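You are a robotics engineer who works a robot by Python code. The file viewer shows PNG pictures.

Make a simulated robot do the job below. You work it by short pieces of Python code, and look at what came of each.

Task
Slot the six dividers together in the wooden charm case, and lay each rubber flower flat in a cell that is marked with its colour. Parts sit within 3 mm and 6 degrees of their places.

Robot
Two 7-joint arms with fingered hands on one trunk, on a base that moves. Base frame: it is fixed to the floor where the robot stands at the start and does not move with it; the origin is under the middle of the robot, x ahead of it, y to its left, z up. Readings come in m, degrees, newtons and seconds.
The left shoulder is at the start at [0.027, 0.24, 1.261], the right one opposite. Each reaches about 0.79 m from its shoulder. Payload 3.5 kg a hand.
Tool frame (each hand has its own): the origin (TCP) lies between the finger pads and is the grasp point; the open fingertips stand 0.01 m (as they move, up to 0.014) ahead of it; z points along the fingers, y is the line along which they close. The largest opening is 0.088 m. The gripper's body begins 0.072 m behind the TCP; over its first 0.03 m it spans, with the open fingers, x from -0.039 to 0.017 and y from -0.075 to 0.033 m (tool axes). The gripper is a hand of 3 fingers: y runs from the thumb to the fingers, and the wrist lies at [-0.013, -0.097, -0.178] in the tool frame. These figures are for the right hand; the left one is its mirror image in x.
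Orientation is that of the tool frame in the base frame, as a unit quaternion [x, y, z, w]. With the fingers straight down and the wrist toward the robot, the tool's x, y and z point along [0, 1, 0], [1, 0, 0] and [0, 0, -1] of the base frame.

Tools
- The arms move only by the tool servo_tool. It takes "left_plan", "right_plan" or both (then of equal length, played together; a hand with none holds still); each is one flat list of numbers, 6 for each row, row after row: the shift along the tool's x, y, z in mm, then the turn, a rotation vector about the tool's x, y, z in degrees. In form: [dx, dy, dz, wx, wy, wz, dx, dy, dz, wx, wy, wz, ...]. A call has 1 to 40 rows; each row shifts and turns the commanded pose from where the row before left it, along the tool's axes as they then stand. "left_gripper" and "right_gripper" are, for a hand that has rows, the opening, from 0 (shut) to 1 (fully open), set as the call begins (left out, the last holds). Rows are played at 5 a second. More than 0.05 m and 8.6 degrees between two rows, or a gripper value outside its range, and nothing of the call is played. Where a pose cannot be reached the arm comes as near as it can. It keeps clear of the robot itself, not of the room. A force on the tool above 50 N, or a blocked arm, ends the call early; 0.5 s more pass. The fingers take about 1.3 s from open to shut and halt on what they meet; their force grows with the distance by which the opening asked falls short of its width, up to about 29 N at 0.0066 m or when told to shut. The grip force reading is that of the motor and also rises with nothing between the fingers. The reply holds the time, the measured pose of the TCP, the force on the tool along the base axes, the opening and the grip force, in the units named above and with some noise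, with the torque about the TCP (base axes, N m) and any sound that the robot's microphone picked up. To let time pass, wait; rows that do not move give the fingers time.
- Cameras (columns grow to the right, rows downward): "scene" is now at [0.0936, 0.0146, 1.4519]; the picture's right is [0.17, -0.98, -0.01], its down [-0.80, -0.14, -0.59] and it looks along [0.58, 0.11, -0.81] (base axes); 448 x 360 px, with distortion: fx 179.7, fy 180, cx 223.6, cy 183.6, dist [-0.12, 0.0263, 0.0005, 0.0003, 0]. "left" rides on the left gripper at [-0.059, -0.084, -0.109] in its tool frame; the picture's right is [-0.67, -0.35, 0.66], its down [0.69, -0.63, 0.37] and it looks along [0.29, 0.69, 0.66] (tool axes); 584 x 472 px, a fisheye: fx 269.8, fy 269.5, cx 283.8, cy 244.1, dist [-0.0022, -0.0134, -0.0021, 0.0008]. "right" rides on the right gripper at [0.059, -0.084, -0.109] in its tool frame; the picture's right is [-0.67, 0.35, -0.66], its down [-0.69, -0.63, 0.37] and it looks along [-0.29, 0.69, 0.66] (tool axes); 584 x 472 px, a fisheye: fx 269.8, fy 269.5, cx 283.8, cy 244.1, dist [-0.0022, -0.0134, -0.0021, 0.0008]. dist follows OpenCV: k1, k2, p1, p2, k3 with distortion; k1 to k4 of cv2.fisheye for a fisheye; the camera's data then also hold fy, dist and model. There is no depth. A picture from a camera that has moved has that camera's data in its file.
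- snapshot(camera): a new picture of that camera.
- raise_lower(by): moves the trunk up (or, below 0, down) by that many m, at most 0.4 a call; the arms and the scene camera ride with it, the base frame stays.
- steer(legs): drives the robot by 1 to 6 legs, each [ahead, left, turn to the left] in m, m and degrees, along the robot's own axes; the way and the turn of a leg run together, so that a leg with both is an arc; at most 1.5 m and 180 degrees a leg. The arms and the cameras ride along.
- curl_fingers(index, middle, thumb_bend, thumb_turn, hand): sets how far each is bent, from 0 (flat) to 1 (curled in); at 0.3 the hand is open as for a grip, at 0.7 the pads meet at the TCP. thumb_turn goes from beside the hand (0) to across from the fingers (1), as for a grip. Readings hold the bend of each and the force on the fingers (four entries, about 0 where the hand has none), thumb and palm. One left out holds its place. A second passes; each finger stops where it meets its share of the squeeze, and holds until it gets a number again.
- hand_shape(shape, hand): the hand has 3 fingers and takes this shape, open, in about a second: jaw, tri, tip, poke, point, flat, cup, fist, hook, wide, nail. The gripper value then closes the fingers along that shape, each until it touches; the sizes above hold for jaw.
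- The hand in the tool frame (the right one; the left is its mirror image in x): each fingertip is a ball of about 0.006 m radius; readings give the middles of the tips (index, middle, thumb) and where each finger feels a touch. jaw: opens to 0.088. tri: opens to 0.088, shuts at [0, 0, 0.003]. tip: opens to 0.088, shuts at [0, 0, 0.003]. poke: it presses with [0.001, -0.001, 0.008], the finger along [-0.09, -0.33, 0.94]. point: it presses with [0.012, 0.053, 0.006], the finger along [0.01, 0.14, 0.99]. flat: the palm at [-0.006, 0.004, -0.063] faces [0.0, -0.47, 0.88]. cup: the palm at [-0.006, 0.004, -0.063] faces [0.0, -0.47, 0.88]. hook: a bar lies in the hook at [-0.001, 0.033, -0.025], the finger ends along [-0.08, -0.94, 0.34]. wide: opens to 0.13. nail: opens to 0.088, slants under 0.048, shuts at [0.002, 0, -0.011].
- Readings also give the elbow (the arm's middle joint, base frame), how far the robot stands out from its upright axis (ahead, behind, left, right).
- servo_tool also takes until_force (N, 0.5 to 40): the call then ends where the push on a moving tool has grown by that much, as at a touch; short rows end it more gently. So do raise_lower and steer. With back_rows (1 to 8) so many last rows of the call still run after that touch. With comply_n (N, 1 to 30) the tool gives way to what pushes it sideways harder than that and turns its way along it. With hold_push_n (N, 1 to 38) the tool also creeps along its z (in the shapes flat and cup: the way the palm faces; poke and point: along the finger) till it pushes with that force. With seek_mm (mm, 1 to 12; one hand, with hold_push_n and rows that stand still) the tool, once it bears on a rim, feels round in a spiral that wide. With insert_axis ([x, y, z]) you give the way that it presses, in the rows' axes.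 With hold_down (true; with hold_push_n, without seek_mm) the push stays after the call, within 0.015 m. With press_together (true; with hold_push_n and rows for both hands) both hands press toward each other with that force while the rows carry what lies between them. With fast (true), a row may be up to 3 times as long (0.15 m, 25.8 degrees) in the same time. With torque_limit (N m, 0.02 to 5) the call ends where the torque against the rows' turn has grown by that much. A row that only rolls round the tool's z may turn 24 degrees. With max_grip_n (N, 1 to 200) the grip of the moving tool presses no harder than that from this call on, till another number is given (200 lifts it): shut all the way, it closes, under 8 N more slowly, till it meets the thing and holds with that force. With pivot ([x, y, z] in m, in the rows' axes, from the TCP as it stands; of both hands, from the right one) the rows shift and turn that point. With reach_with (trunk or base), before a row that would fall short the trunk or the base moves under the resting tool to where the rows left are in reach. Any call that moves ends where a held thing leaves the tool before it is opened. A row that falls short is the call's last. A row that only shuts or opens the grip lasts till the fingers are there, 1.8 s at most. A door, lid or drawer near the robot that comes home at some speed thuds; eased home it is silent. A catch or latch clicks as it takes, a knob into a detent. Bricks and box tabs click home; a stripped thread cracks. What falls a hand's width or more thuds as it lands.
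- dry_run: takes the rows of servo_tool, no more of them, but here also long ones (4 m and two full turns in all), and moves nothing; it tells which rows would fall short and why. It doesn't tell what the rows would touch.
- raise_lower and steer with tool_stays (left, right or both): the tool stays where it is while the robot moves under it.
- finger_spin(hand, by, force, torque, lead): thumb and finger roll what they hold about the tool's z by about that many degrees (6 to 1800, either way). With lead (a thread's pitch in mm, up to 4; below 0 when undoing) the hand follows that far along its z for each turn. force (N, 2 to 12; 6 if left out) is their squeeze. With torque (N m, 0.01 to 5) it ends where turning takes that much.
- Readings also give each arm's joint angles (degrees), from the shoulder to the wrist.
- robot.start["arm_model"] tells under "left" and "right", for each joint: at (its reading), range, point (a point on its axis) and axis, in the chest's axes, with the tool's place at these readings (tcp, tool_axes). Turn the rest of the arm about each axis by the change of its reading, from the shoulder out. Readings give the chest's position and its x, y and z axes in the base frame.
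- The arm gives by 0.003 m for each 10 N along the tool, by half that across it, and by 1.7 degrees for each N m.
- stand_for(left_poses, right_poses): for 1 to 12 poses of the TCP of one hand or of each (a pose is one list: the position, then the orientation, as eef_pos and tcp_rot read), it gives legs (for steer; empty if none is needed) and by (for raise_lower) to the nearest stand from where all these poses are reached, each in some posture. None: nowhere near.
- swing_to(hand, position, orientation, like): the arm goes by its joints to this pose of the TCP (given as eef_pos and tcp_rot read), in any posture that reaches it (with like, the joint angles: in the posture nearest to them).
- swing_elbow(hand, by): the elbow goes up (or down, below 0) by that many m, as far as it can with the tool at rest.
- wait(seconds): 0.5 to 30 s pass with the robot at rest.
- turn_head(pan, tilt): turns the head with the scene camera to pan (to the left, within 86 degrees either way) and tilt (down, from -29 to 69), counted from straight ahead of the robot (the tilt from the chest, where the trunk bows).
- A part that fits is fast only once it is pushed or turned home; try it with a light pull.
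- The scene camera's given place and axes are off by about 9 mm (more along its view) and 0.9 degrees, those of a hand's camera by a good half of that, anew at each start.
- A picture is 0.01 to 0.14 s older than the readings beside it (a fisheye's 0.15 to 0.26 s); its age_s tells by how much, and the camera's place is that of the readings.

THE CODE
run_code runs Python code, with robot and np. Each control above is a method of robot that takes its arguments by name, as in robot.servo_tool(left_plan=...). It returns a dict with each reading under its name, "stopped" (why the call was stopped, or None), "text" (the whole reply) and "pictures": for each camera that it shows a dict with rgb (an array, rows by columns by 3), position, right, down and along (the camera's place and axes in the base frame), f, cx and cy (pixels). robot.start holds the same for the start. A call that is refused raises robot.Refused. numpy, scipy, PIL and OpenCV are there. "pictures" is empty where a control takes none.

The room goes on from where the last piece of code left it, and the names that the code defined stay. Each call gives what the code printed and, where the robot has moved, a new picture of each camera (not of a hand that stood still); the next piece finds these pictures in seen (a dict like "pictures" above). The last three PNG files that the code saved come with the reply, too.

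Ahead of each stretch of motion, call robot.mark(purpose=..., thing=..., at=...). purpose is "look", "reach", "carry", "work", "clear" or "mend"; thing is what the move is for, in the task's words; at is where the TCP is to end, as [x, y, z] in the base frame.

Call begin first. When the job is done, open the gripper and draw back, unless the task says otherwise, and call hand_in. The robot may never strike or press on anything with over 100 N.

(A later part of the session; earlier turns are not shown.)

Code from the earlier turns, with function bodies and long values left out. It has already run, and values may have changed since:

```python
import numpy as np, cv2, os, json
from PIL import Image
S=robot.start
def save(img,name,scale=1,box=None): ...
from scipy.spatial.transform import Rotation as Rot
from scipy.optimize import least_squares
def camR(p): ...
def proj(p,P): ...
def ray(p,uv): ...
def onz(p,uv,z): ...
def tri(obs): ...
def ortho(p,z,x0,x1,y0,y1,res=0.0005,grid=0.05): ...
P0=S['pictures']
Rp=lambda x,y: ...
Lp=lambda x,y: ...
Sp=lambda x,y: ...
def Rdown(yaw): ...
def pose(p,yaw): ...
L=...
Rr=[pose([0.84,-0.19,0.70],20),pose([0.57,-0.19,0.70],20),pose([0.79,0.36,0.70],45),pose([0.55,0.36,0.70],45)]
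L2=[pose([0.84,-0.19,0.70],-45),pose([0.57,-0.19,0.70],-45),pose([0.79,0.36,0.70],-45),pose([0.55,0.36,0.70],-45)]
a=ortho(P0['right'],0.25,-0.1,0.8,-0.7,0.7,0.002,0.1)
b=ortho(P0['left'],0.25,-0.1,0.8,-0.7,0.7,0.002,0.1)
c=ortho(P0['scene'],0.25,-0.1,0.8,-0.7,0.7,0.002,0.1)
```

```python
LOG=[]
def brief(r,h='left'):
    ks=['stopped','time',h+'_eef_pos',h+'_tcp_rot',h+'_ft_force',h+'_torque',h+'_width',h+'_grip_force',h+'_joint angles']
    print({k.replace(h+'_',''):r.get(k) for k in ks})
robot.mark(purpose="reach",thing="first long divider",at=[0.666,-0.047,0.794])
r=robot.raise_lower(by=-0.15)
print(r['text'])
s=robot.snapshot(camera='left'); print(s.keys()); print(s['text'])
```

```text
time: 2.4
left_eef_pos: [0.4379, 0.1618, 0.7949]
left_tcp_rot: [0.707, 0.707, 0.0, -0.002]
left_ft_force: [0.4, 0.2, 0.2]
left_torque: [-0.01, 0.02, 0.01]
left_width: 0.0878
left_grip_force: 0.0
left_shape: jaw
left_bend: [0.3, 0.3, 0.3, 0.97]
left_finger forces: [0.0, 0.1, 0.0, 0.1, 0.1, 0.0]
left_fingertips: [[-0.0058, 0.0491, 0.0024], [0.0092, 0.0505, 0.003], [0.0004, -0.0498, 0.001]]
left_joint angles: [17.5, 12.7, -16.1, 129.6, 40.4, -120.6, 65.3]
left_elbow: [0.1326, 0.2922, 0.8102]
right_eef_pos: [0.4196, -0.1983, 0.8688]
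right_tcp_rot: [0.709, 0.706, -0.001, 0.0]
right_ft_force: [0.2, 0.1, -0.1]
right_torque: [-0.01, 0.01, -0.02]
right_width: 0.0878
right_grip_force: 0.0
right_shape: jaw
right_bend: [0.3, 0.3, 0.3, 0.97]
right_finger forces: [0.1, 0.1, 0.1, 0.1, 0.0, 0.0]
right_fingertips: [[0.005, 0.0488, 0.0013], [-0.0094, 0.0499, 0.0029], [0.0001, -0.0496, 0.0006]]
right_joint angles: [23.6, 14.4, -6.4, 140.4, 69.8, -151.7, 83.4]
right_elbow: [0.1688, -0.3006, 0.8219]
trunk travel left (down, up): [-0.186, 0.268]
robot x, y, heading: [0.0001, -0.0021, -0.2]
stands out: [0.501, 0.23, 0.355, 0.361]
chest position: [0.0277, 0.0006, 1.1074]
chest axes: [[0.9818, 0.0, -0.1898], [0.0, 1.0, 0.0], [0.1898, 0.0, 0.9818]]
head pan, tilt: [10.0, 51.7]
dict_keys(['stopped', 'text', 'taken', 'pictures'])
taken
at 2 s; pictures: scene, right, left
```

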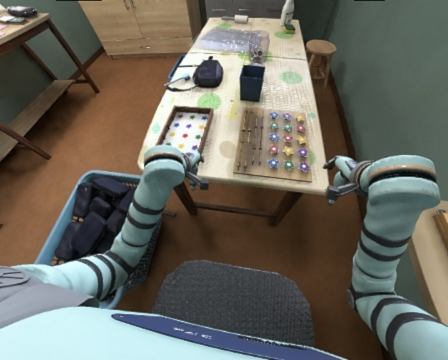

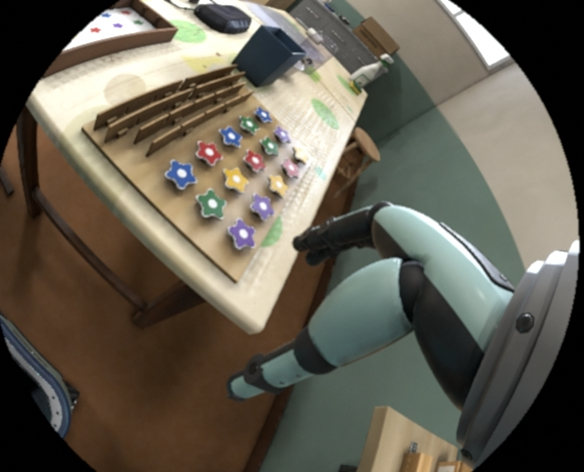

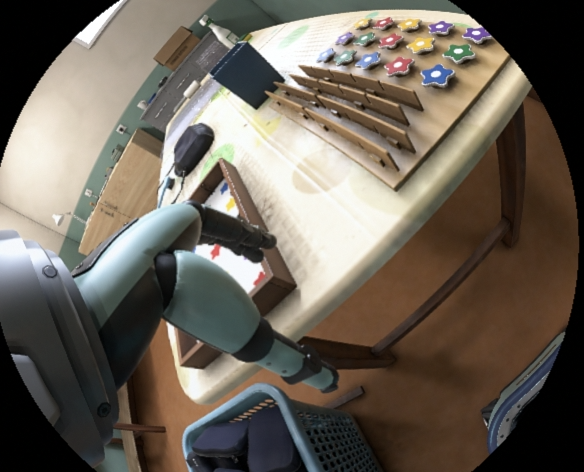

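```python
VIEWS={}
last=r
def avg(cam,n=6,name=None,rd=None):
    ps=[robot.snapshot(camera=cam)['pictures'][cam] for i in range(n)]
    p=dict(ps[-1]); p['rgbf']=np.mean([q['rgb'].astype(np.float32) for q in ps],0); p['rgb']=np.clip(p['rgbf']+.5,0,255).astype(np.uint8)
    for k in ('position','right','down','along'): p[k]=np.mean([q[k] for q in ps],0)
    p['spread']=np.std([q['position'] for q in ps],0); p['cam']=cam; p['rd']=rd
    p['imstd']=np.std([q['rgb'].astype(np.float32) for q in ps],0).mean()
    if name: VIEWS[name]=p
    return p
for c in ('left','right','scene'):
    p=avg(c,6,c[0]+'1',r); print(c,p['position'],p['spread'],p['imstd'])
    VIEWS[c[0]+'0']=dict(P0[c],cam=c,rd=S)
print('knee',onz(VIEWS['s1'],[(240,263)],0.6),onz(VIEWS['s1'],[(240,263)],0.8),onz(P0['scene'],[(240,278)],0.8))
save(VIEWS['l1']['rgb'],'l.png',5,(250,10,520,200))
save(VIEWS['r1']['rgb'],'r.png',5,(60,0,330,270))
save(VIEWS['s1']['rgb'],'s.png',7,(140,90,330,200))
```

```text
left [0.3535 0.1024 0.9038] [0. 0. 0.] 4.761154
right [ 0.3345 -0.1385  0.9779] [0.00000000e+00 2.77555756e-17 0.00000000e+00] 3.5357182
scene [0.1662 0.0144 1.2802] [0.00000000e+00 1.73472348e-18 0.00000000e+00] 0.6635563
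knee [[ 0.20985898 -0.01403847  0.6       ]] [[ 0.19702188 -0.00567667  0.8       ]] [[ 0.18736018 -0.01964406  0.8       ]]
at 2 s; pictures: l.png, r.png, s.png
```

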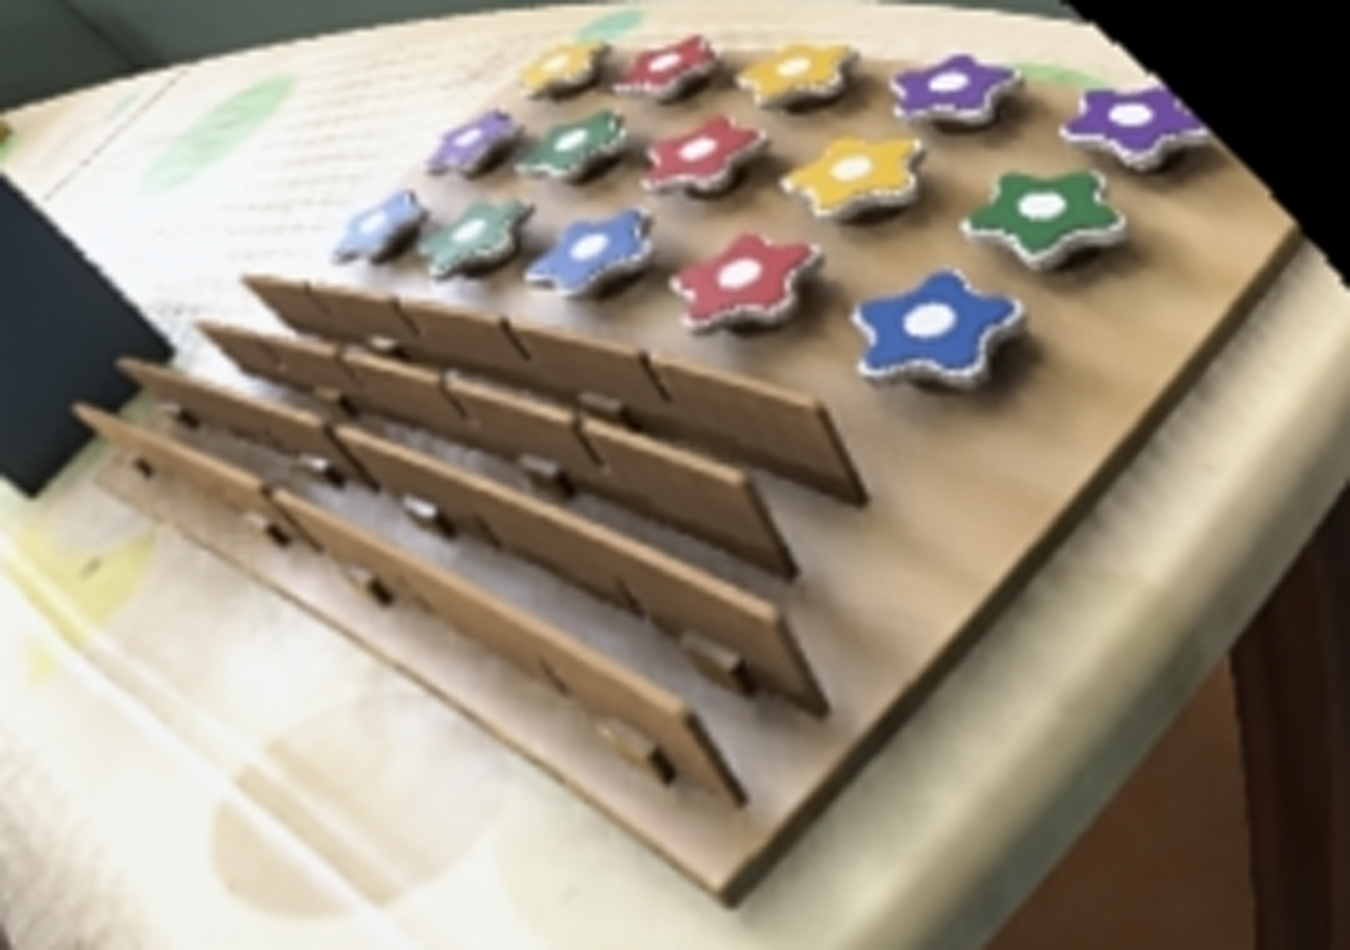

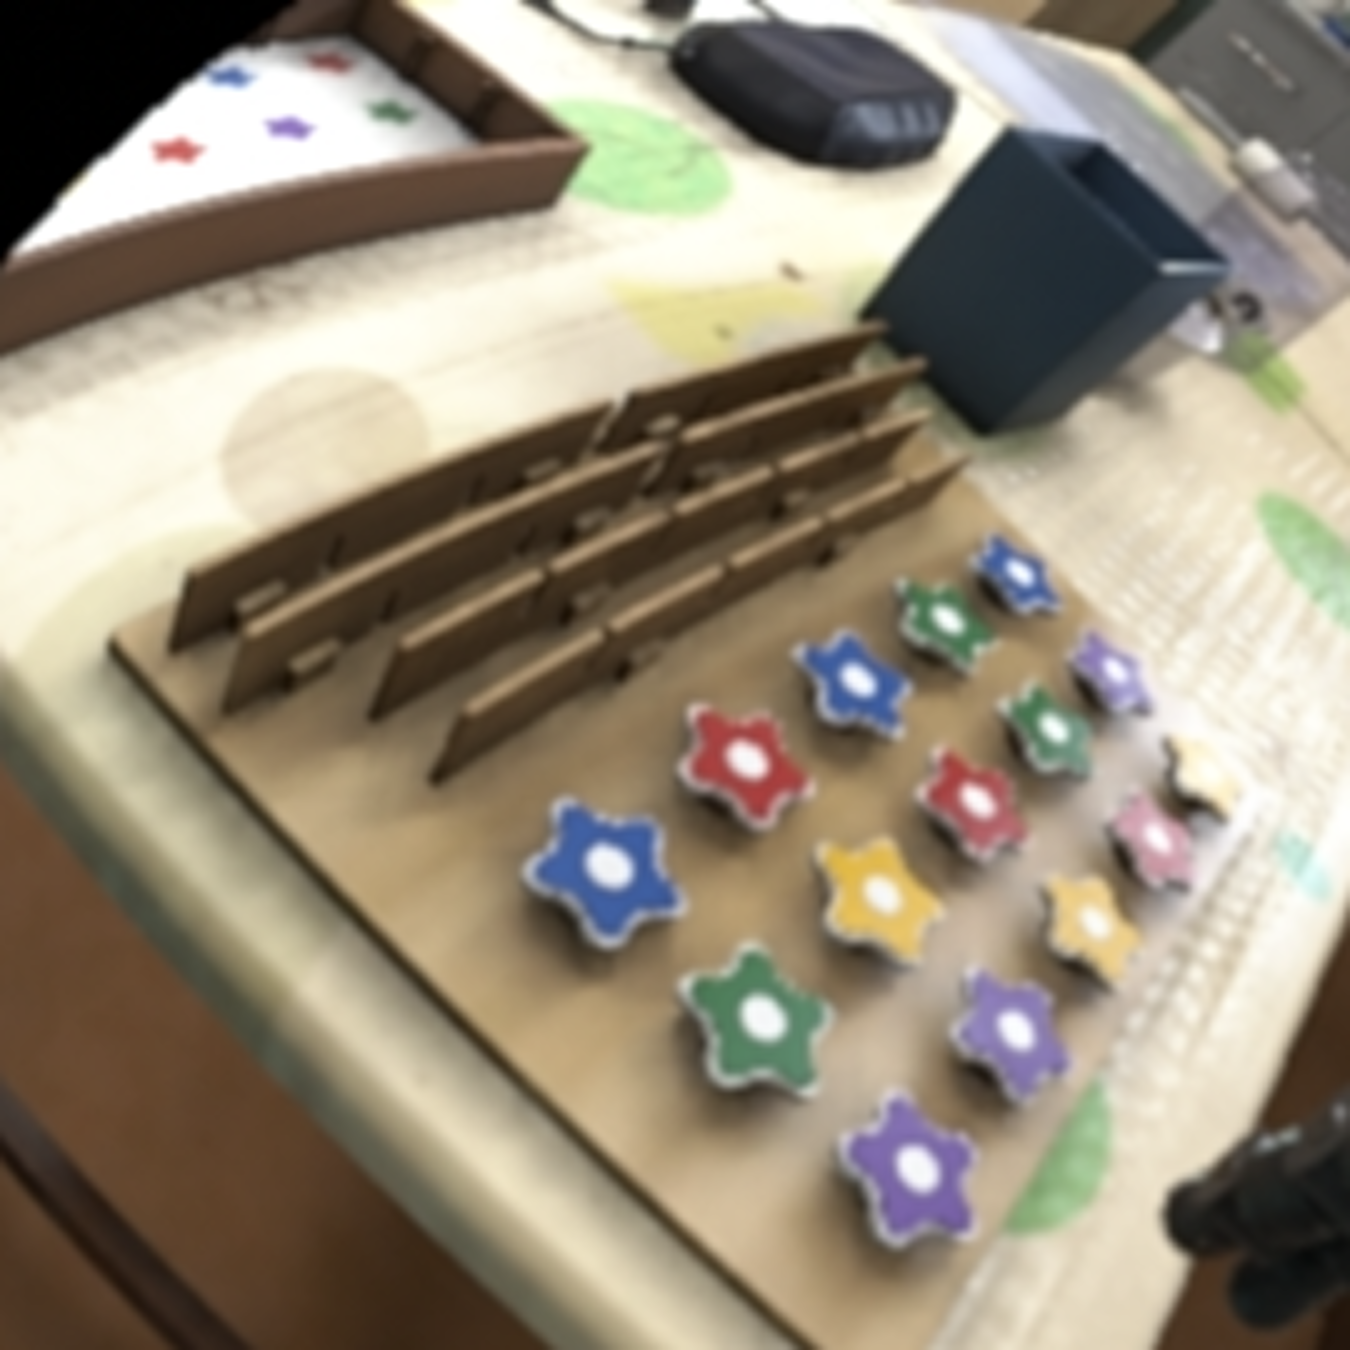

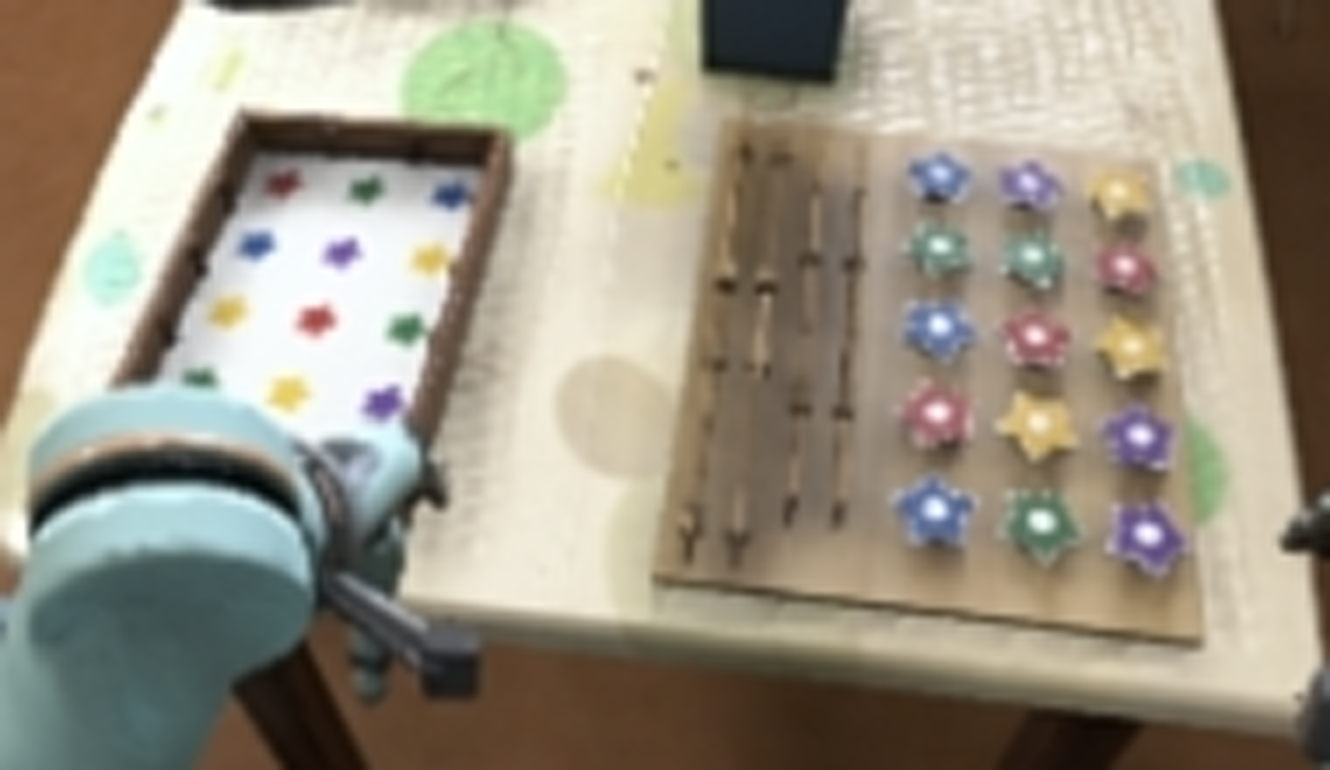

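```python
AM=S['arm_model']
def fk(h,q,chest,axes):
    m=AM[h]; R=np.eye(3); t=np.zeros(3); el=None
    for i in range(7):
        a=np.array(m['axis'][i]); a/=np.linalg.norm(a); p=np.array(m['point'][i])
        Ri=Rot.from_rotvec(a*np.radians(q[i]-m['at'][i])).as_matrix()
        if i==3: el=R@p+t
        t=R@(p-Ri@p)+t; R=R@Ri
    C=np.array(axes).T
    return C@(R@np.array(m['tcp'])+t)+chest, C@R@np.array(m['tool_axes']).T, C@el+chest
print(fk('left',r['left_joint angles'],np.array(r['chest position']),r['chest axes']))
def chest_at(bx,by,hd,dz):
    tilt=10.9+dz/-0.153*8.6; cx=0.0277+dz/-0.153*0.0443
    Rz=Rot.from_euler('z',hd,degrees=True).as_matrix(); C=Rz@Rot.from_euler('y',tilt,degrees=True).as_matrix()
    return Rz@np.array([cx,0,1.1074+dz])+[bx,by,0], C.T
rng_=np.array(AM['left']['range'])
def ik(p,R,ch,ax,q0,h='left'):
    mid=rng_.mean(1); half=(rng_[:,1]-rng_[:,0])/2
    def f(q):
        P,Q,_=fk(h,q,ch,ax)
        return np.concatenate([(P-p)*1000,Rot.from_matrix(Q@R.T).as_rotvec()*200,0.5*((q-mid)/half)**3])
    s=least_squares(f,q0,bounds=(rng_[:,0],rng_[:,1]),max_nfev=40)
    return s.x,np.linalg.norm(s.fun[:6])
T=[([0.84,-0.19,0.70],-18),([0.84,-0.19,0.70],-80),([0.57,-0.19,0.70],-18),([0.57,-0.19,0.77],-80),([0.79,0.36,0.70],-18),([0.55,0.36,0.77],-18),([0.55,0.36,0.70],-90),([0.58,0.30,0.77],0),([0.76,0.30,0.70],0),([0.67,0.33,0.77],-90),([0.79,0.05,0.71],-90),([0.6,0.05,0.77],-90)]
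for st in [(0.2,-0.08,-15,-0.08),(0.2,-0.1,-15,-0.12),(0.21,-0.1,-20,-0.08),(0.2,-0.12,-10,-0.10)]:
    ch,ax=chest_at(*st); print(st)
    for p,y in T:
        q,e=ik(np.array(p),Rdown(y),ch,ax,np.array([40,20,-20,80,40,-100,50.]))
        print('   ',p,y,q.round(0),round(e,1),fk('left',q,ch,ax)[2].round(2))
```

```text
(array([0.43469147, 0.16179256, 0.79652595]), array([[ 1.53692508e-03,  1.00000898e+00, -5.40603388e-04],
       [ 9.99998684e-01, -1.52836895e-03,  5.85025843e-04],
       [ 5.92161776e-04, -5.41536934e-04, -1.00000998e+00]]), array([0.13409702, 0.29237102, 0.80969124]))
(0.2, -0.08, -15, -0.08)
    [0.84, -0.19, 0.7] -18 [ 59.  16. -30.  78.  39. -92.  66.] 0.0 [0.59 0.08 0.82]
    [0.84, -0.19, 0.7] -80 [ 64.  18. -21.  60.  81. -85. -16.] 0.0 [0.61 0.08 0.85]
    [0.57, -0.19, 0.7] -18 [  29.    4.  -49.  123.   31. -133.   96.] 0.0 [0.44 0.09 0.73]
    [0.57, -0.19, 0.77] -80 [  46.   23.  -38.  129.   78. -112.   46.] 0.0 [0.55 0.15 0.79]
    [0.79, 0.36, 0.7] -18 [  6.  53.  27.  86.  87. -77.  -0.] 0.0 [0.42 0.37 0.85]
    [0.55, 0.36, 0.77] -18 [-28.  29.  62. 129. 107. -99.   5.] 0.0 [0.21 0.33 0.84]
    [0.55, 0.36, 0.7] -90 [ -29.   54.   38.  100.  139. -110.  -61.] 0.0 [0.28 0.4  0.91]
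    [0.58, 0.3, 0.77] 0 [-28.  32.  49. 142.  82. -93.  39.] 0.0 [0.22 0.34 0.84]
    [0.76, 0.3, 0.7] 0 [  2.  45.  25. 108.  66. -84.  36.] 0.0 [0.39 0.35 0.81]
    [0.67, 0.33, 0.77] -90 [  -9.   71.   29.   90.  147. -111.  -49.] 0.0 [0.4  0.42 0.94]
    [0.79, 0.05, 0.71] -90 [ 44.  61. -29.  88. 119. -80. -33.] 0.0 [0.57 0.31 0.9 ]
    [0.6, 0.05, 0.77] -90 [ 12.  61.   1. 136. 111. -91.  -3.] 0.0 [0.45 0.37 0.87]
(0.2, -0.1, -15, -0.12)
    [0.84, -0.19, 0.7] -18 [  59.   18.  -25.   88.   45. -104.   69.] 0.0 [0.6  0.07 0.78]
    [0.84, -0.19, 0.7] -80 [ 64.  22. -17.  72.  84. -95.  -7.] 0.0 [0.62 0.08 0.8 ]
    [0.57, -0.19, 0.7] -18 [  29.    1.  -45.  132.   38. -148.   99.] 0.0 [0.43 0.06 0.68]
    [0.57, -0.19, 0.77] -80 [  52.   26.  -34.  136.   90. -121.   57.] 0.0 [0.58 0.13 0.76]
    [0.79, 0.36, 0.7] -18 [  6.  56.  35.  88.  93. -84.   1.] 0.0 [0.42 0.36 0.82]
    [0.55, 0.36, 0.77] -18 [ -30.   33.   70.  126.  117. -102.    6.] 0.0 [0.21 0.33 0.82]
    [0.55, 0.36, 0.7] -90 [ -33.   57.   47.  100.  147. -115.  -60.] 0.0 [0.28 0.39 0.89]
    [0.58, 0.3, 0.77] 0 [-29.  35.  61. 142.  95. -97.  39.] 0.0 [0.23 0.33 0.82]
    [0.76, 0.3, 0.7] 0 [ -1.  51.  31. 111.  74. -86.  38.] 0.0 [0.39 0.35 0.8 ]
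    [0.67, 0.33, 0.77] -90 [ -15.   75.   38.   89.  154. -115.  -48.] 0.0 [0.4  0.4  0.93]
    [0.79, 0.05, 0.71] -90 [ 41.  61. -14.  94. 121. -93. -25.] 0.0 [0.56 0.3  0.85]
    [0.6, 0.05, 0.77] -90 [  6.  74.  12. 139. 121. -83.  -6.] 0.0 [0.45 0.38 0.89]
(0.21, -0.1, -20, -0.08)
    [0.84, -0.19, 0.7] -18 [ 50.  21. -23.  90.  41. -98.  68.] 0.0 [0.59 0.08 0.8 ]
    [0.84, -0.19, 0.7] -80 [ 54.  23. -12.  75.  81. -93. -10.] 0.0 [0.61 0.08 0.82]
    [0.57, -0.19, 0.7] -18 [  19.    5.  -45.  131.   24. -132.   90.] 0.0 [0.42 0.08 0.72]
    [0.57, -0.19, 0.77] -80 [  36.   24.  -30.  138.   80. -120.   48.] 0.0 [0.54 0.13 0.76]
    [0.79, 0.36, 0.7] -18 [ -1.  49.  41.  86.  90. -82.  -6.] 0.0 [0.43 0.33 0.84]
    [0.55, 0.36, 0.77] -18 [ -31.   22.   71.  124.  113. -103.   -2.] 0.0 [0.22 0.29 0.84]
    [0.55, 0.36, 0.7] -90 [ -35.   48.   46.   96.  142. -115.  -64.] 0.0 [0.29 0.37 0.91]
    [0.58, 0.3, 0.77] 0 [-30.  21.  61. 140.  90. -97.  28.] 0.0 [0.22 0.28 0.83]
    [0.76, 0.3, 0.7] 0 [ -7.  42.  36. 109.  69. -82.  30.] 0.0 [0.38 0.32 0.82]
    [0.67, 0.33, 0.77] -90 [ -22.   67.   41.   88.  149. -115.  -52.] 0.0 [0.4  0.39 0.94]
    [0.79, 0.05, 0.71] -90 [ 27.  55.  -3.  94. 116. -95. -28.] 0.0 [0.55 0.28 0.85]
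    [0.6, 0.05, 0.77] -90 [-13.  76.  15. 140. 112. -69. -16.] 0.0 [0.45 0.38 0.96]
(0.2, -0.12, -10, -0.1)
    [0.84, -0.19, 0.7] -18 [ 62.  18. -32.  81.  45. -94.  66.] 0.0 [0.59 0.08 0.81]
    [0.84, -0.19, 0.7] -80 [ 67.  19. -22.  63.  85. -89. -15.] 0.0 [0.61 0.07 0.84]
    [0.57, -0.19, 0.7] -18 [  31.    7.  -49.  129.   39. -139.   98.] 0.0 [0.43 0.08 0.71]
    [0.57, -0.19, 0.77] -80 [  50.   25.  -36.  132.   86. -115.   47.] 0.0 [0.55 0.14 0.78]
    [0.79, 0.36, 0.7] -18 [ 19.  50.  31.  80.  87. -90.  -4.] 0.0 [0.43 0.32 0.81]
    [0.55, 0.36, 0.77] -18 [-25.  38.  62. 122. 112. -99.   4.] 0.0 [0.21 0.33 0.84]
    [0.55, 0.36, 0.7] -90 [ -24.   63.   36.   93.  145. -112.  -63.] 0.0 [0.29 0.39 0.91]
    [0.58, 0.3, 0.77] 0 [-25.  41.  51. 137.  89. -92.  37.] 0.0 [0.22 0.33 0.84]
    [0.76, 0.3, 0.7] 0 [ 10.  47.  25. 104.  70. -88.  31.] 0.0 [0.39 0.32 0.8 ]
    [0.67, 0.33, 0.77] -90 [   1.   77.   21.   82.  152. -116.  -51.] 0.0 [0.4  0.39 0.93]
    [0.79, 0.05, 0.71] -90 [ 51.  61. -31.  86. 123. -85. -35.] 0.0 [0.55 0.29 0.89]
    [0.6, 0.05, 0.77] -90 [ 16.  60.   5. 134. 121. -99.  -3.] 0.0 [0.43 0.34 0.85]
at 2 s; pictures: none, as the robot has not moved
```

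```python
for st in [(0.21,-0.1,-20,0),(0.21,-0.1,-20,-0.04),(0.2,-0.12,-18,-0.03),(0.2,-0.08,-25,-0.02)]:
    ch,ax=chest_at(*st); print(st)
    for p,y in T+[([0.84,-0.19,0.70],-45),([0.57,-0.19,0.70],-50),([0.57,-0.08,0.70],-50)]:
        q,e=ik(np.array(p),Rdown(y),ch,ax,np.array([40,20,-20,80,40,-100,50.]))
        print('   ',p,y,q.round(0),round(e,1),fk('left',q,ch,ax)[2].round(2))
```

```text
(0.21, -0.1, -20, 0)
    [0.84, -0.19, 0.7] -18 [ 48.  21. -34.  72.  34. -76.  65.] 0.0 [0.58 0.08 0.89]
    [0.84, -0.19, 0.7] -80 [ 55.  23. -27.  52.  84. -70. -29.] 0.0 [0.61 0.08 0.92]
    [0.57, -0.19, 0.7] -18 [  14.   11.  -47.  117.   14. -108.   86.] 0.0 [0.4  0.12 0.8 ]
    [0.57, -0.19, 0.77] -80 [ 24.  23. -34. 126.  64. -99.  26.] 0.0 [0.48 0.16 0.83]
    [0.79, 0.36, 0.7] -18 [  3.  45.  32.  72.  83. -71. -19.] 0.0 [0.43 0.31 0.9 ]
    [0.55, 0.36, 0.77] -18 [-27.  17.  61. 117.  98. -97. -13.] 0.0 [0.22 0.26 0.88]
    [0.55, 0.36, 0.7] -90 [ -27.   45.   35.   85.  130. -111.  -72.] 0.0 [0.3  0.36 0.94]
    [0.58, 0.3, 0.77] 0 [-30.  16.  47. 131.  72. -84.  17.] 0.0 [0.21 0.26 0.88]
    [0.76, 0.3, 0.7] 0 [ -6.  38.  26.  96.  59. -68.  21.] 0.0 [0.38 0.3  0.87]
    [0.67, 0.33, 0.77] -90 [ -11.   59.   29.   80.  137. -115.  -58.] 0.0 [0.4  0.37 0.96]
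    [0.79, 0.05, 0.71] -90 [ 27.  47. -11.  78. 109. -88. -43.] 0.0 [0.54 0.25 0.91]
    [0.6, 0.05, 0.77] -90 [ -6.  59.  -1. 129. 101. -77. -22.] 0.0 [0.41 0.35 0.94]
    [0.84, -0.19, 0.7] -45 [ 47.  22. -26.  69.  50. -66.  22.] 0.0 [0.58 0.09 0.89]
    [0.57, -0.19, 0.7] -50 [ 17.  21. -44. 120.  30. -88.  52.] 0.0 [0.44 0.16 0.82]
    [0.57, -0.08, 0.7] -50 [  0.  33. -30. 131.  35. -79.  38.] 0.0 [0.38 0.25 0.84]
(0.21, -0.1, -20, -0.04)
    [0.84, -0.19, 0.7] -18 [ 48.  21. -27.  82.  36. -87.  65.] 0.0 [0.58 0.08 0.84]
    [0.84, -0.19, 0.7] -80 [ 54.  25. -20.  65.  81. -80. -19.] 0.0 [0.61 0.09 0.87]
    [0.57, -0.19, 0.7] -18 [  16.    8.  -45.  124.   18. -119.   86.] 0.0 [0.41 0.1  0.76]
    [0.57, -0.19, 0.77] -80 [  29.   23.  -31.  132.   71. -110.   35.] 0.0 [0.51 0.14 0.79]
    [0.79, 0.36, 0.7] -18 [  1.  46.  36.  79.  86. -77. -12.] 0.0 [0.43 0.32 0.86]
    [0.55, 0.36, 0.77] -18 [ -29.   20.   66.  121.  105. -100.   -7.] 0.0 [0.22 0.27 0.86]
    [0.55, 0.36, 0.7] -90 [ -31.   47.   40.   91.  136. -113.  -68.] 0.0 [0.3  0.36 0.93]
    [0.58, 0.3, 0.77] 0 [-29.  17.  54. 136.  81. -92.  22.] 0.0 [0.22 0.26 0.85]
    [0.76, 0.3, 0.7] 0 [ -6.  39.  31. 103.  63. -76.  25.] 0.0 [0.38 0.31 0.84]
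    [0.67, 0.33, 0.77] -90 [ -17.   64.   34.   85.  143. -113.  -55.] 0.0 [0.4  0.38 0.96]
    [0.79, 0.05, 0.71] -90 [ 27.  52.  -8.  87. 112. -91. -35.] 0.0 [0.54 0.27 0.88]
    [0.6, 0.05, 0.77] -90 [ -8.  68.   5. 135. 106. -73. -18.] 0.0 [0.43 0.37 0.95]
    [0.84, -0.19, 0.7] -45 [ 47.  22. -20.  80.  51. -78.  26.] 0.0 [0.58 0.09 0.84]
    [0.57, -0.19, 0.7] -50 [  18.   19.  -41.  128.   35. -101.   54.] 0.0 [0.44 0.15 0.77]
    [0.57, -0.08, 0.7] -50 [  0.  29. -25. 140.  41. -92.  38.] 0.0 [0.38 0.24 0.79]
(0.2, -0.12, -18, -0.03)
    [0.84, -0.19, 0.7] -18 [ 49.  22. -30.  78.  37. -82.  62.] 0.0 [0.57 0.07 0.86]
    [0.84, -0.19, 0.7] -80 [ 56.  24. -22.  58.  84. -78. -25.] 0.0 [0.6  0.07 0.89]
    [0.57, -0.19, 0.7] -18 [  15.   11.  -44.  124.   19. -114.   83.] 0.0 [0.39 0.1  0.77]
    [0.57, -0.19, 0.77] -80 [  27.   24.  -30.  130.   72. -107.   29.] 0.0 [0.48 0.14 0.8 ]
    [0.79, 0.36, 0.7] -18 [  7.  48.  33.  70.  86. -75. -18.] 0.0 [0.43 0.3  0.88]
    [0.55, 0.36, 0.77] -18 [-26.  24.  63. 116. 103. -99.  -9.] 0.0 [0.22 0.27 0.86]
    [0.55, 0.36, 0.7] -90 [ -26.   51.   36.   84.  136. -114.  -71.] 0.0 [0.3  0.35 0.93]
    [0.58, 0.3, 0.77] 0 [-26.  21.  52. 131.  80. -92.  20.] 0.0 [0.22 0.26 0.85]
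    [0.76, 0.3, 0.7] 0 [ -3.  42.  27.  96.  64. -72.  21.] 0.0 [0.38 0.3  0.86]
    [0.67, 0.33, 0.77] -90 [  -8.   66.   27.   76.  143. -115.  -58.] 0.0 [0.4  0.36 0.96]
    [0.79, 0.05, 0.71] -90 [ 31.  48.  -7.  79. 112. -95. -40.] 0.0 [0.53 0.24 0.89]
    [0.6, 0.05, 0.77] -90 [ -5.  67.   2. 130. 109. -75. -23.] 0.0 [0.41 0.35 0.95]
    [0.84, -0.19, 0.7] -45 [ 48.  22. -23.  74.  53. -73.  22.] 0.0 [0.57 0.08 0.86]
    [0.57, -0.19, 0.7] -50 [ 18.  22. -40. 126.  36. -96.  50.] 0.0 [0.43 0.15 0.79]
    [0.57, -0.08, 0.7] -50 [  1.  33. -24. 136.  44. -86.  35.] 0.0 [0.37 0.24 0.81]
(0.2, -0.08, -25, -0.02)
    [0.84, -0.19, 0.7] -18 [ 45.  21. -24.  78.  33. -83.  64.] 0.0 [0.58 0.08 0.86]
    [0.84, -0.19, 0.7] -80 [ 51.  27. -19.  61.  81. -75. -22.] 0.0 [0.61 0.09 0.89]
    [0.57, -0.19, 0.7] -18 [  14.    9.  -42.  120.   15. -114.   87.] 0.0 [0.41 0.11 0.78]
    [0.57, -0.19, 0.77] -80 [  25.   24.  -30.  129.   66. -104.   32.] 0.0 [0.5  0.15 0.81]
    [0.79, 0.36, 0.7] -18 [ -2.  42.  41.  79.  83. -76. -14.] 0.0 [0.43 0.32 0.87]
    [0.55, 0.36, 0.77] -18 [-30.  13.  67. 121. 102. -99.  -9.] 0.0 [0.22 0.27 0.86]
    [0.55, 0.36, 0.7] -90 [ -32.   41.   42.   91.  132. -113.  -69.] 0.0 [0.3  0.36 0.93]
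    [0.58, 0.3, 0.77] 0 [-33.  13.  52. 136.  75. -86.  20.] 0.0 [0.21 0.27 0.87]
    [0.76, 0.3, 0.7] 0 [ -9.  34.  35. 102.  60. -74.  23.] 0.0 [0.38 0.3  0.85]
    [0.67, 0.33, 0.77] -90 [ -20.   59.   37.   85.  139. -112.  -56.] 0.0 [0.4  0.38 0.96]
    [0.79, 0.05, 0.71] -90 [ 22.  48.  -1.  85. 108. -92. -37.] 0.0 [0.54 0.26 0.88]
    [0.6, 0.05, 0.77] -90 [-13.  72.   2. 133. 100. -62. -20.] 0.0 [0.45 0.38 0.99]
    [0.84, -0.19, 0.7] -45 [ 44.  23. -18.  76.  49. -73.  24.] 0.0 [0.58 0.09 0.86]
    [0.57, -0.19, 0.7] -50 [ 18.  22. -41. 124.  32. -95.  57.] 0.0 [0.46 0.16 0.8 ]
    [0.57, -0.08, 0.7] -50 [ -2.  31. -26. 136.  36. -85.  40.] 0.0 [0.39 0.25 0.82]
at 2 s; pictures: none, as the robot has not moved
```

```python
robot.mark(purpose="reach",thing="first long divider",at=[0.662,-0.098,0.795])
r=robot.steer(legs=[[0.21,-0.065,-20]])
print(r['text']); last=r
for c in ('left','right','scene'): avg(c,8,c[0]+'2',r)
save(VIEWS['l2']['rgb'],'l.png',2.5)
save(VIEWS['r2']['rgb'],'r.png',2.5)
```

```text
time: 8.2
left_eef_pos: [0.6062, -0.0122, 0.7937]
left_tcp_rot: [0.789, 0.615, -0.001, 0.0]
left_ft_force: [-0.4, 0.4, -0.3]
left_torque: [0.01, -0.01, 0.01]
left_width: 0.0878
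left_grip_force: 0.1
left_shape: jaw
left_bend: [0.3, 0.3, 0.3, 0.97]
left_finger forces: [0.0, 0.0, 0.0, 0.0, 0.1, 0.0]
left_fingertips: [[-0.0058, 0.0491, 0.0024], [0.0092, 0.0505, 0.003], [0.0004, -0.0498, 0.001]]
left_joint angles: [17.3, 13.0, -16.2, 129.4, 40.1, -119.9, 65.2]
left_elbow: [0.342, 0.1884, 0.8107]
right_eef_pos: [0.5012, -0.3558, 0.8669]
right_tcp_rot: [0.789, 0.615, 0.0, 0.0]
right_ft_force: [-0.1, -0.3, 1.0]
right_torque: [0.01, -0.02, 0.0]
right_width: 0.0878
right_grip_force: 0.0
right_shape: jaw
right_bend: [0.3, 0.3, 0.3, 0.97]
right_finger forces: [0.0, 0.0, 0.0, 0.0, 0.1, 0.1]
right_fingertips: [[0.005, 0.0488, 0.0013], [-0.0094, 0.0499, 0.0029], [0.0001, -0.0496, 0.0006]]
right_joint angles: [23.6, 14.5, -6.4, 140.3, 69.6, -151.2, 83.2]
right_elbow: [0.232, -0.3982, 0.8194]
trunk travel left (down, up): [-0.187, 0.267]
robot x, y, heading: [0.1425, -0.0619, -14.3]
stands out: [0.502, 0.235, 0.356, 0.362]
chest position: [0.1701, -0.0703, 1.1079]
chest axes: [[0.9521, -0.2393, -0.1905], [0.2438, 0.9698, 0.0001], [0.1847, -0.0465, 0.9817]]
head pan, tilt: [10.0, 51.7]
stops so far: 1
stopped in leg 1: the robot was blocked (the scanner: something stands in an arm's way); the commanded pose is now the measured one
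at 8 s; pictures: scene, right, left, l.png, r.png
```

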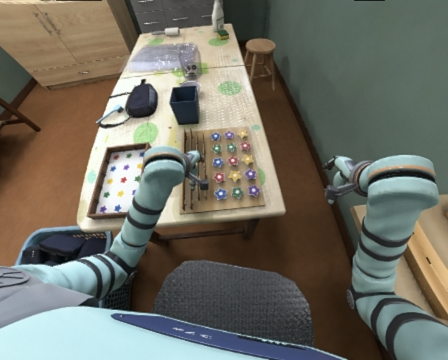

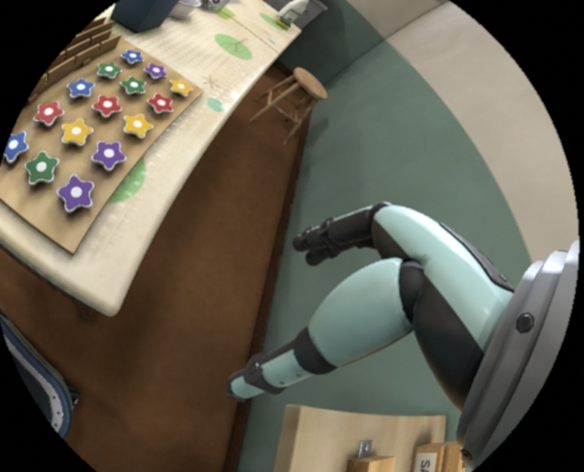

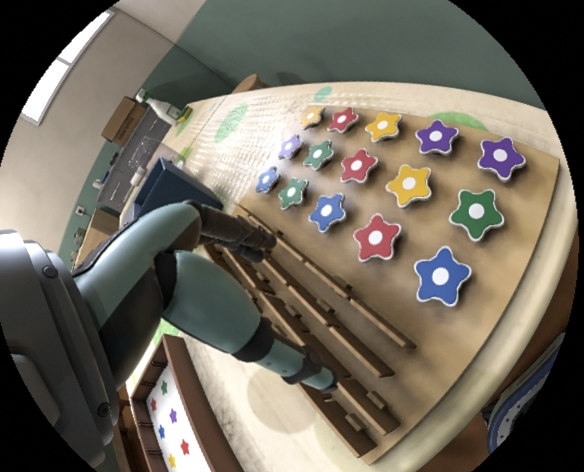

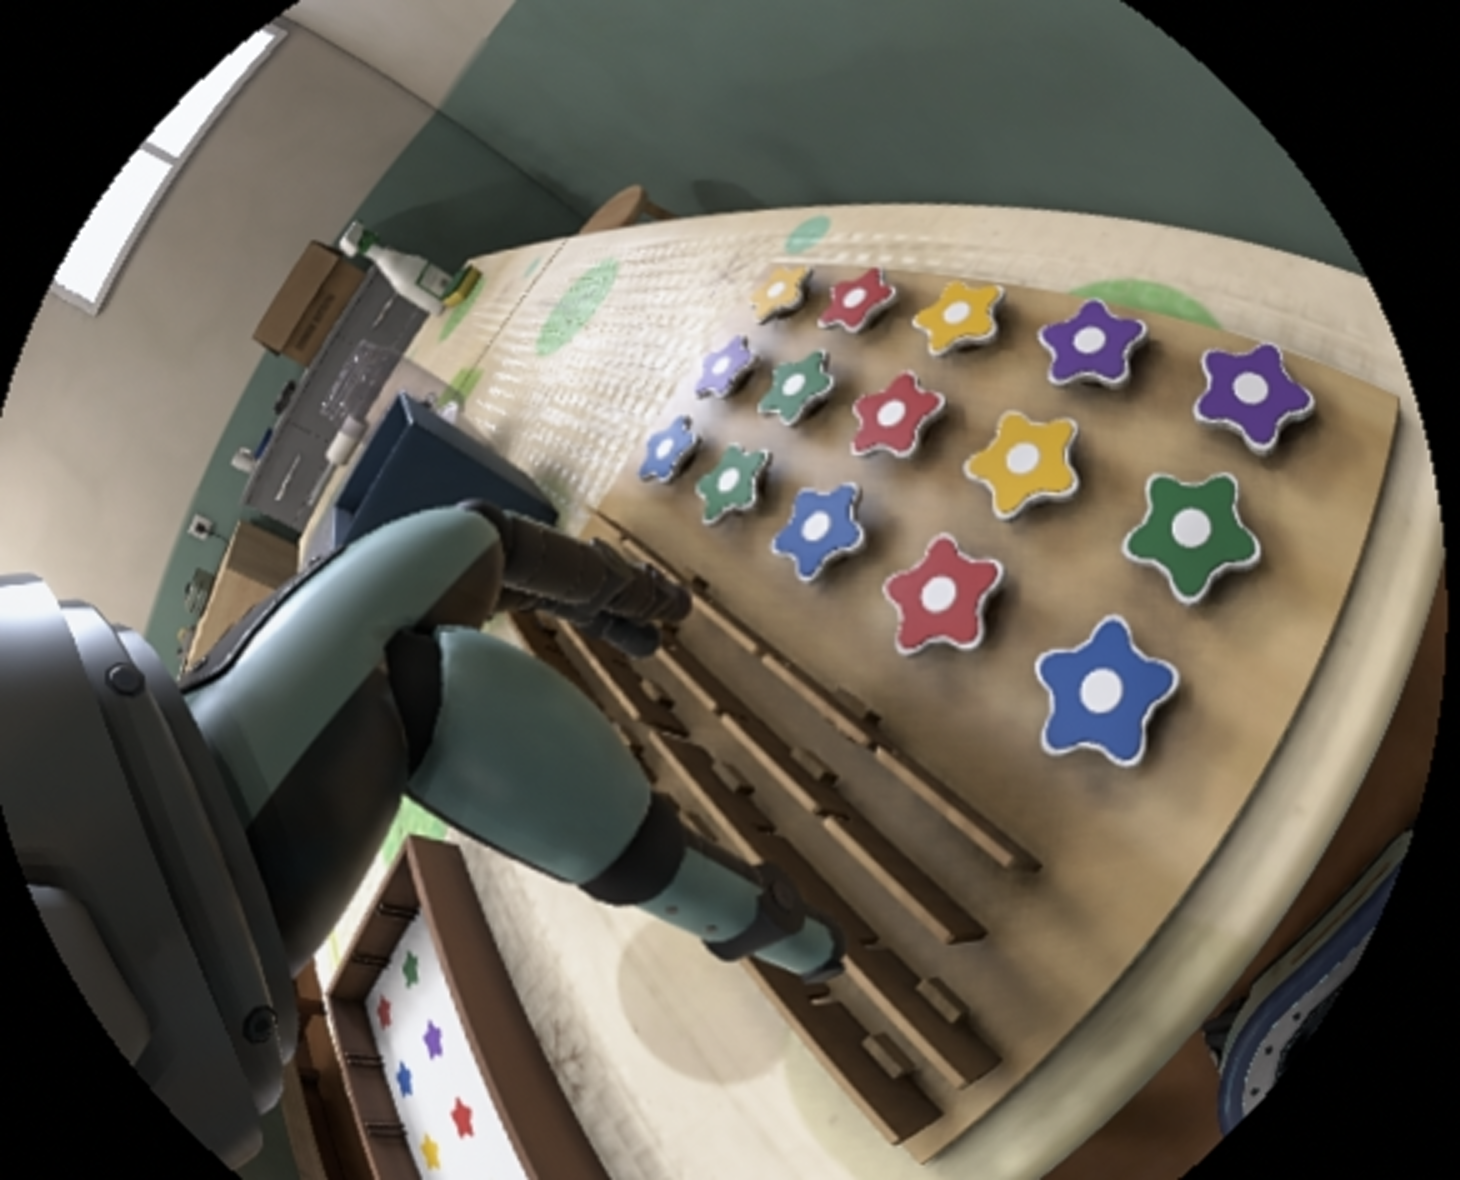

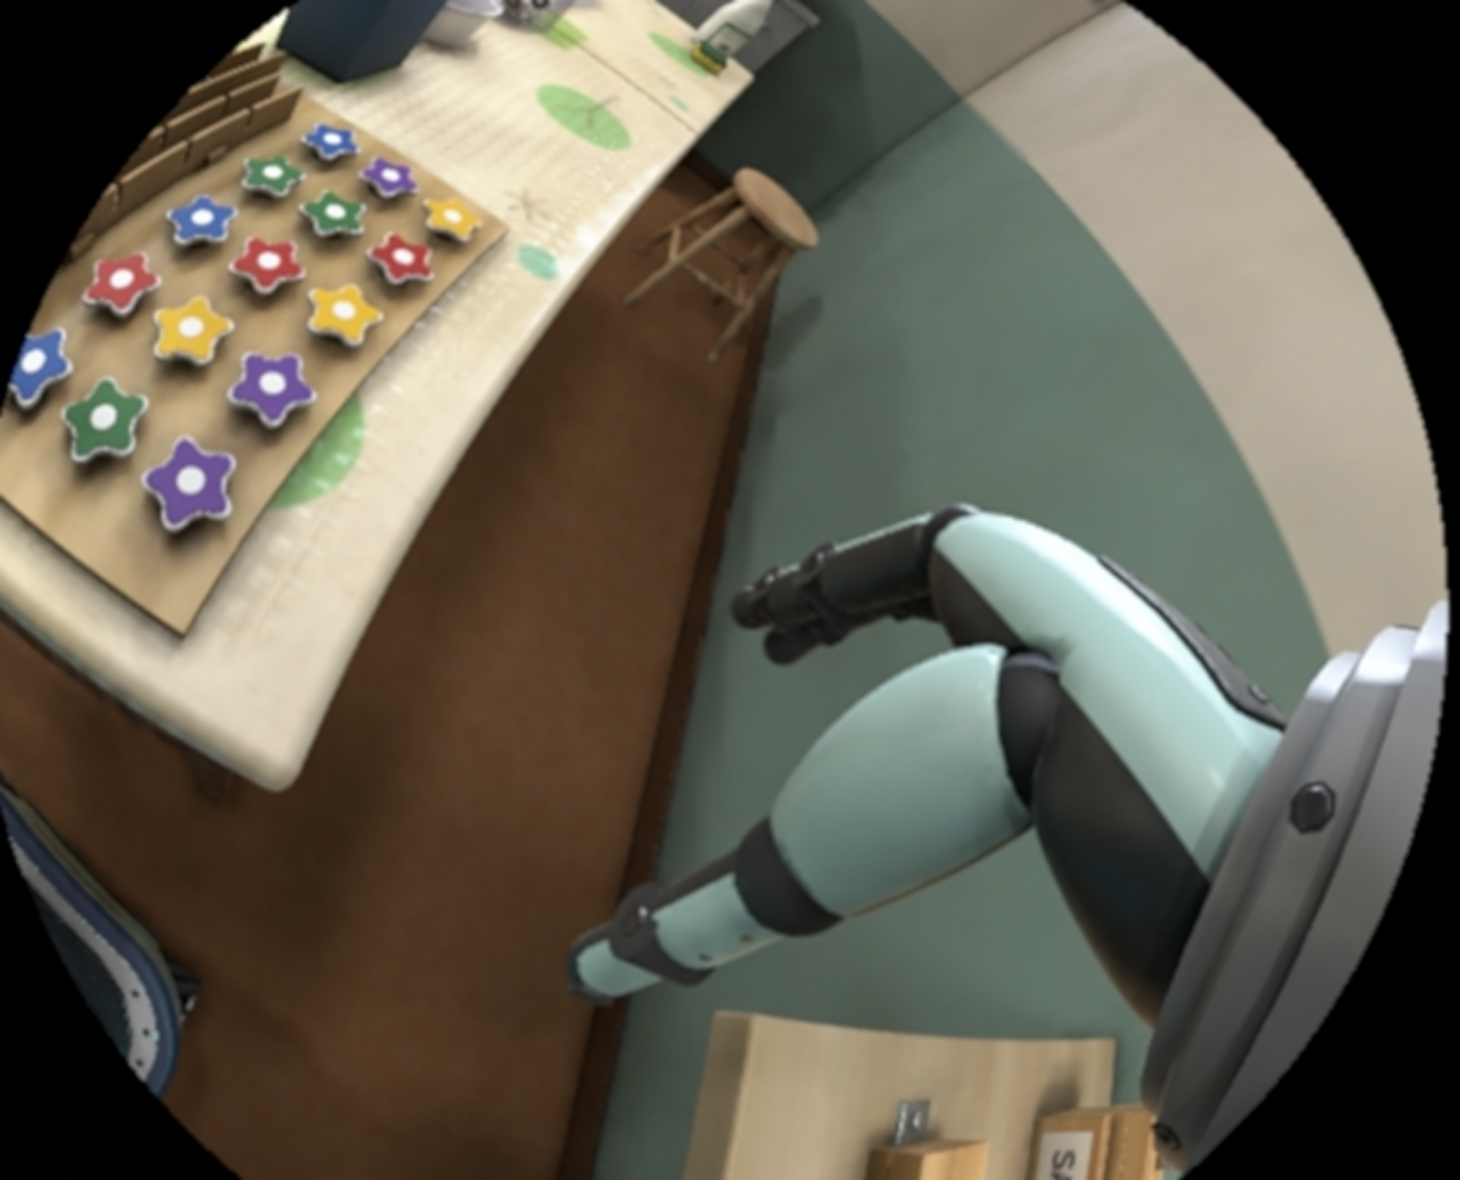

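```python
save(VIEWS['s2']['rgb'],'s.png',6,(300,130,448,360))
print(tri([(VIEWS['r2'],(301,406)),(VIEWS['r1'],(389,407)),(VIEWS['r0'],(302,405))]))
ch=np.array(r['chest position']); ax=np.array(r['chest axes'])
for p,y in T+[([0.84,-0.19,0.70],-45),([0.57,-0.19,0.70],-50),([0.57,-0.08,0.70],-50)]:
    q,e=ik(np.array(p),Rdown(y),ch,ax,np.array([40,20,-20,80,40,-100,50.]))
    print('   ',p,y,q.round(0),round(e,1),fk('left',q,ch,ax)[2].round(2))
```

```text
(array([ 0.44494068, -0.44227991,  0.80827509]), [array([-3.2,  3.2]), array([-1.2, -2.2]), array([2.7, 0.5])])
    [0.84, -0.19, 0.7] -18 [ 79.   2. -60.  11.  56. -40.  44.] 7.1 [ 0.52 -0.    0.99]
    [0.84, -0.19, 0.7] -80 [ 77.   9. -42.  11. 103. -52. -56.] 41.3 [0.54 0.03 1.  ]
    [0.57, -0.19, 0.7] -18 [  39.   13.  -55.   99.   29. -103.   95.] 0.0 [0.43 0.13 0.85]
    [0.57, -0.19, 0.77] -80 [ 42.  21. -40. 104.  69. -88.  19.] 0.0 [0.47 0.17 0.87]
    [0.79, 0.36, 0.7] -18 [ 28.  41.  24.  56.  71. -72. -20.] 0.0 [0.43 0.31 0.9 ]
    [0.55, 0.36, 0.77] -18 [-19.  31.  42. 117.  86. -87.   1.] 0.0 [0.19 0.35 0.88]
    [0.55, 0.36, 0.7] -90 [  -8.   54.   18.   82.  127. -105.  -66.] 0.0 [0.29 0.4  0.93]
    [0.58, 0.3, 0.77] 0 [-18.  38.  25. 127.  61. -82.  39.] 0.0 [0.21 0.37 0.89]
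    [0.76, 0.3, 0.7] 0 [ 15.  45.   4.  82.  55. -64.  30.] 0.0 [0.38 0.34 0.89]
    [0.67, 0.33, 0.77] -90 [  18.   59.    9.   68.  131. -115.  -54.] 0.0 [0.4  0.38 0.95]
    [0.79, 0.05, 0.71] -90 [ 58.  41. -41.  45. 121. -79. -58.] 0.0 [0.54 0.23 0.97]
    [0.6, 0.05, 0.77] -90 [ 19.  43. -10. 113. 102. -97. -16.] 0.0 [0.39 0.32 0.88]
    [0.84, -0.19, 0.7] -45 [ 78.   6. -51.  11.  82. -37. -11.] 12.7 [0.53 0.02 0.99]
    [0.57, -0.19, 0.7] -50 [ 36.  18. -49. 101.  38. -81.  50.] 0.0 [0.43 0.17 0.84]
    [0.57, -0.08, 0.7] -50 [ 19.  27. -34. 115.  43. -81.  35.] 0.0 [0.37 0.24 0.83]
at 8 s; pictures: s.png
```

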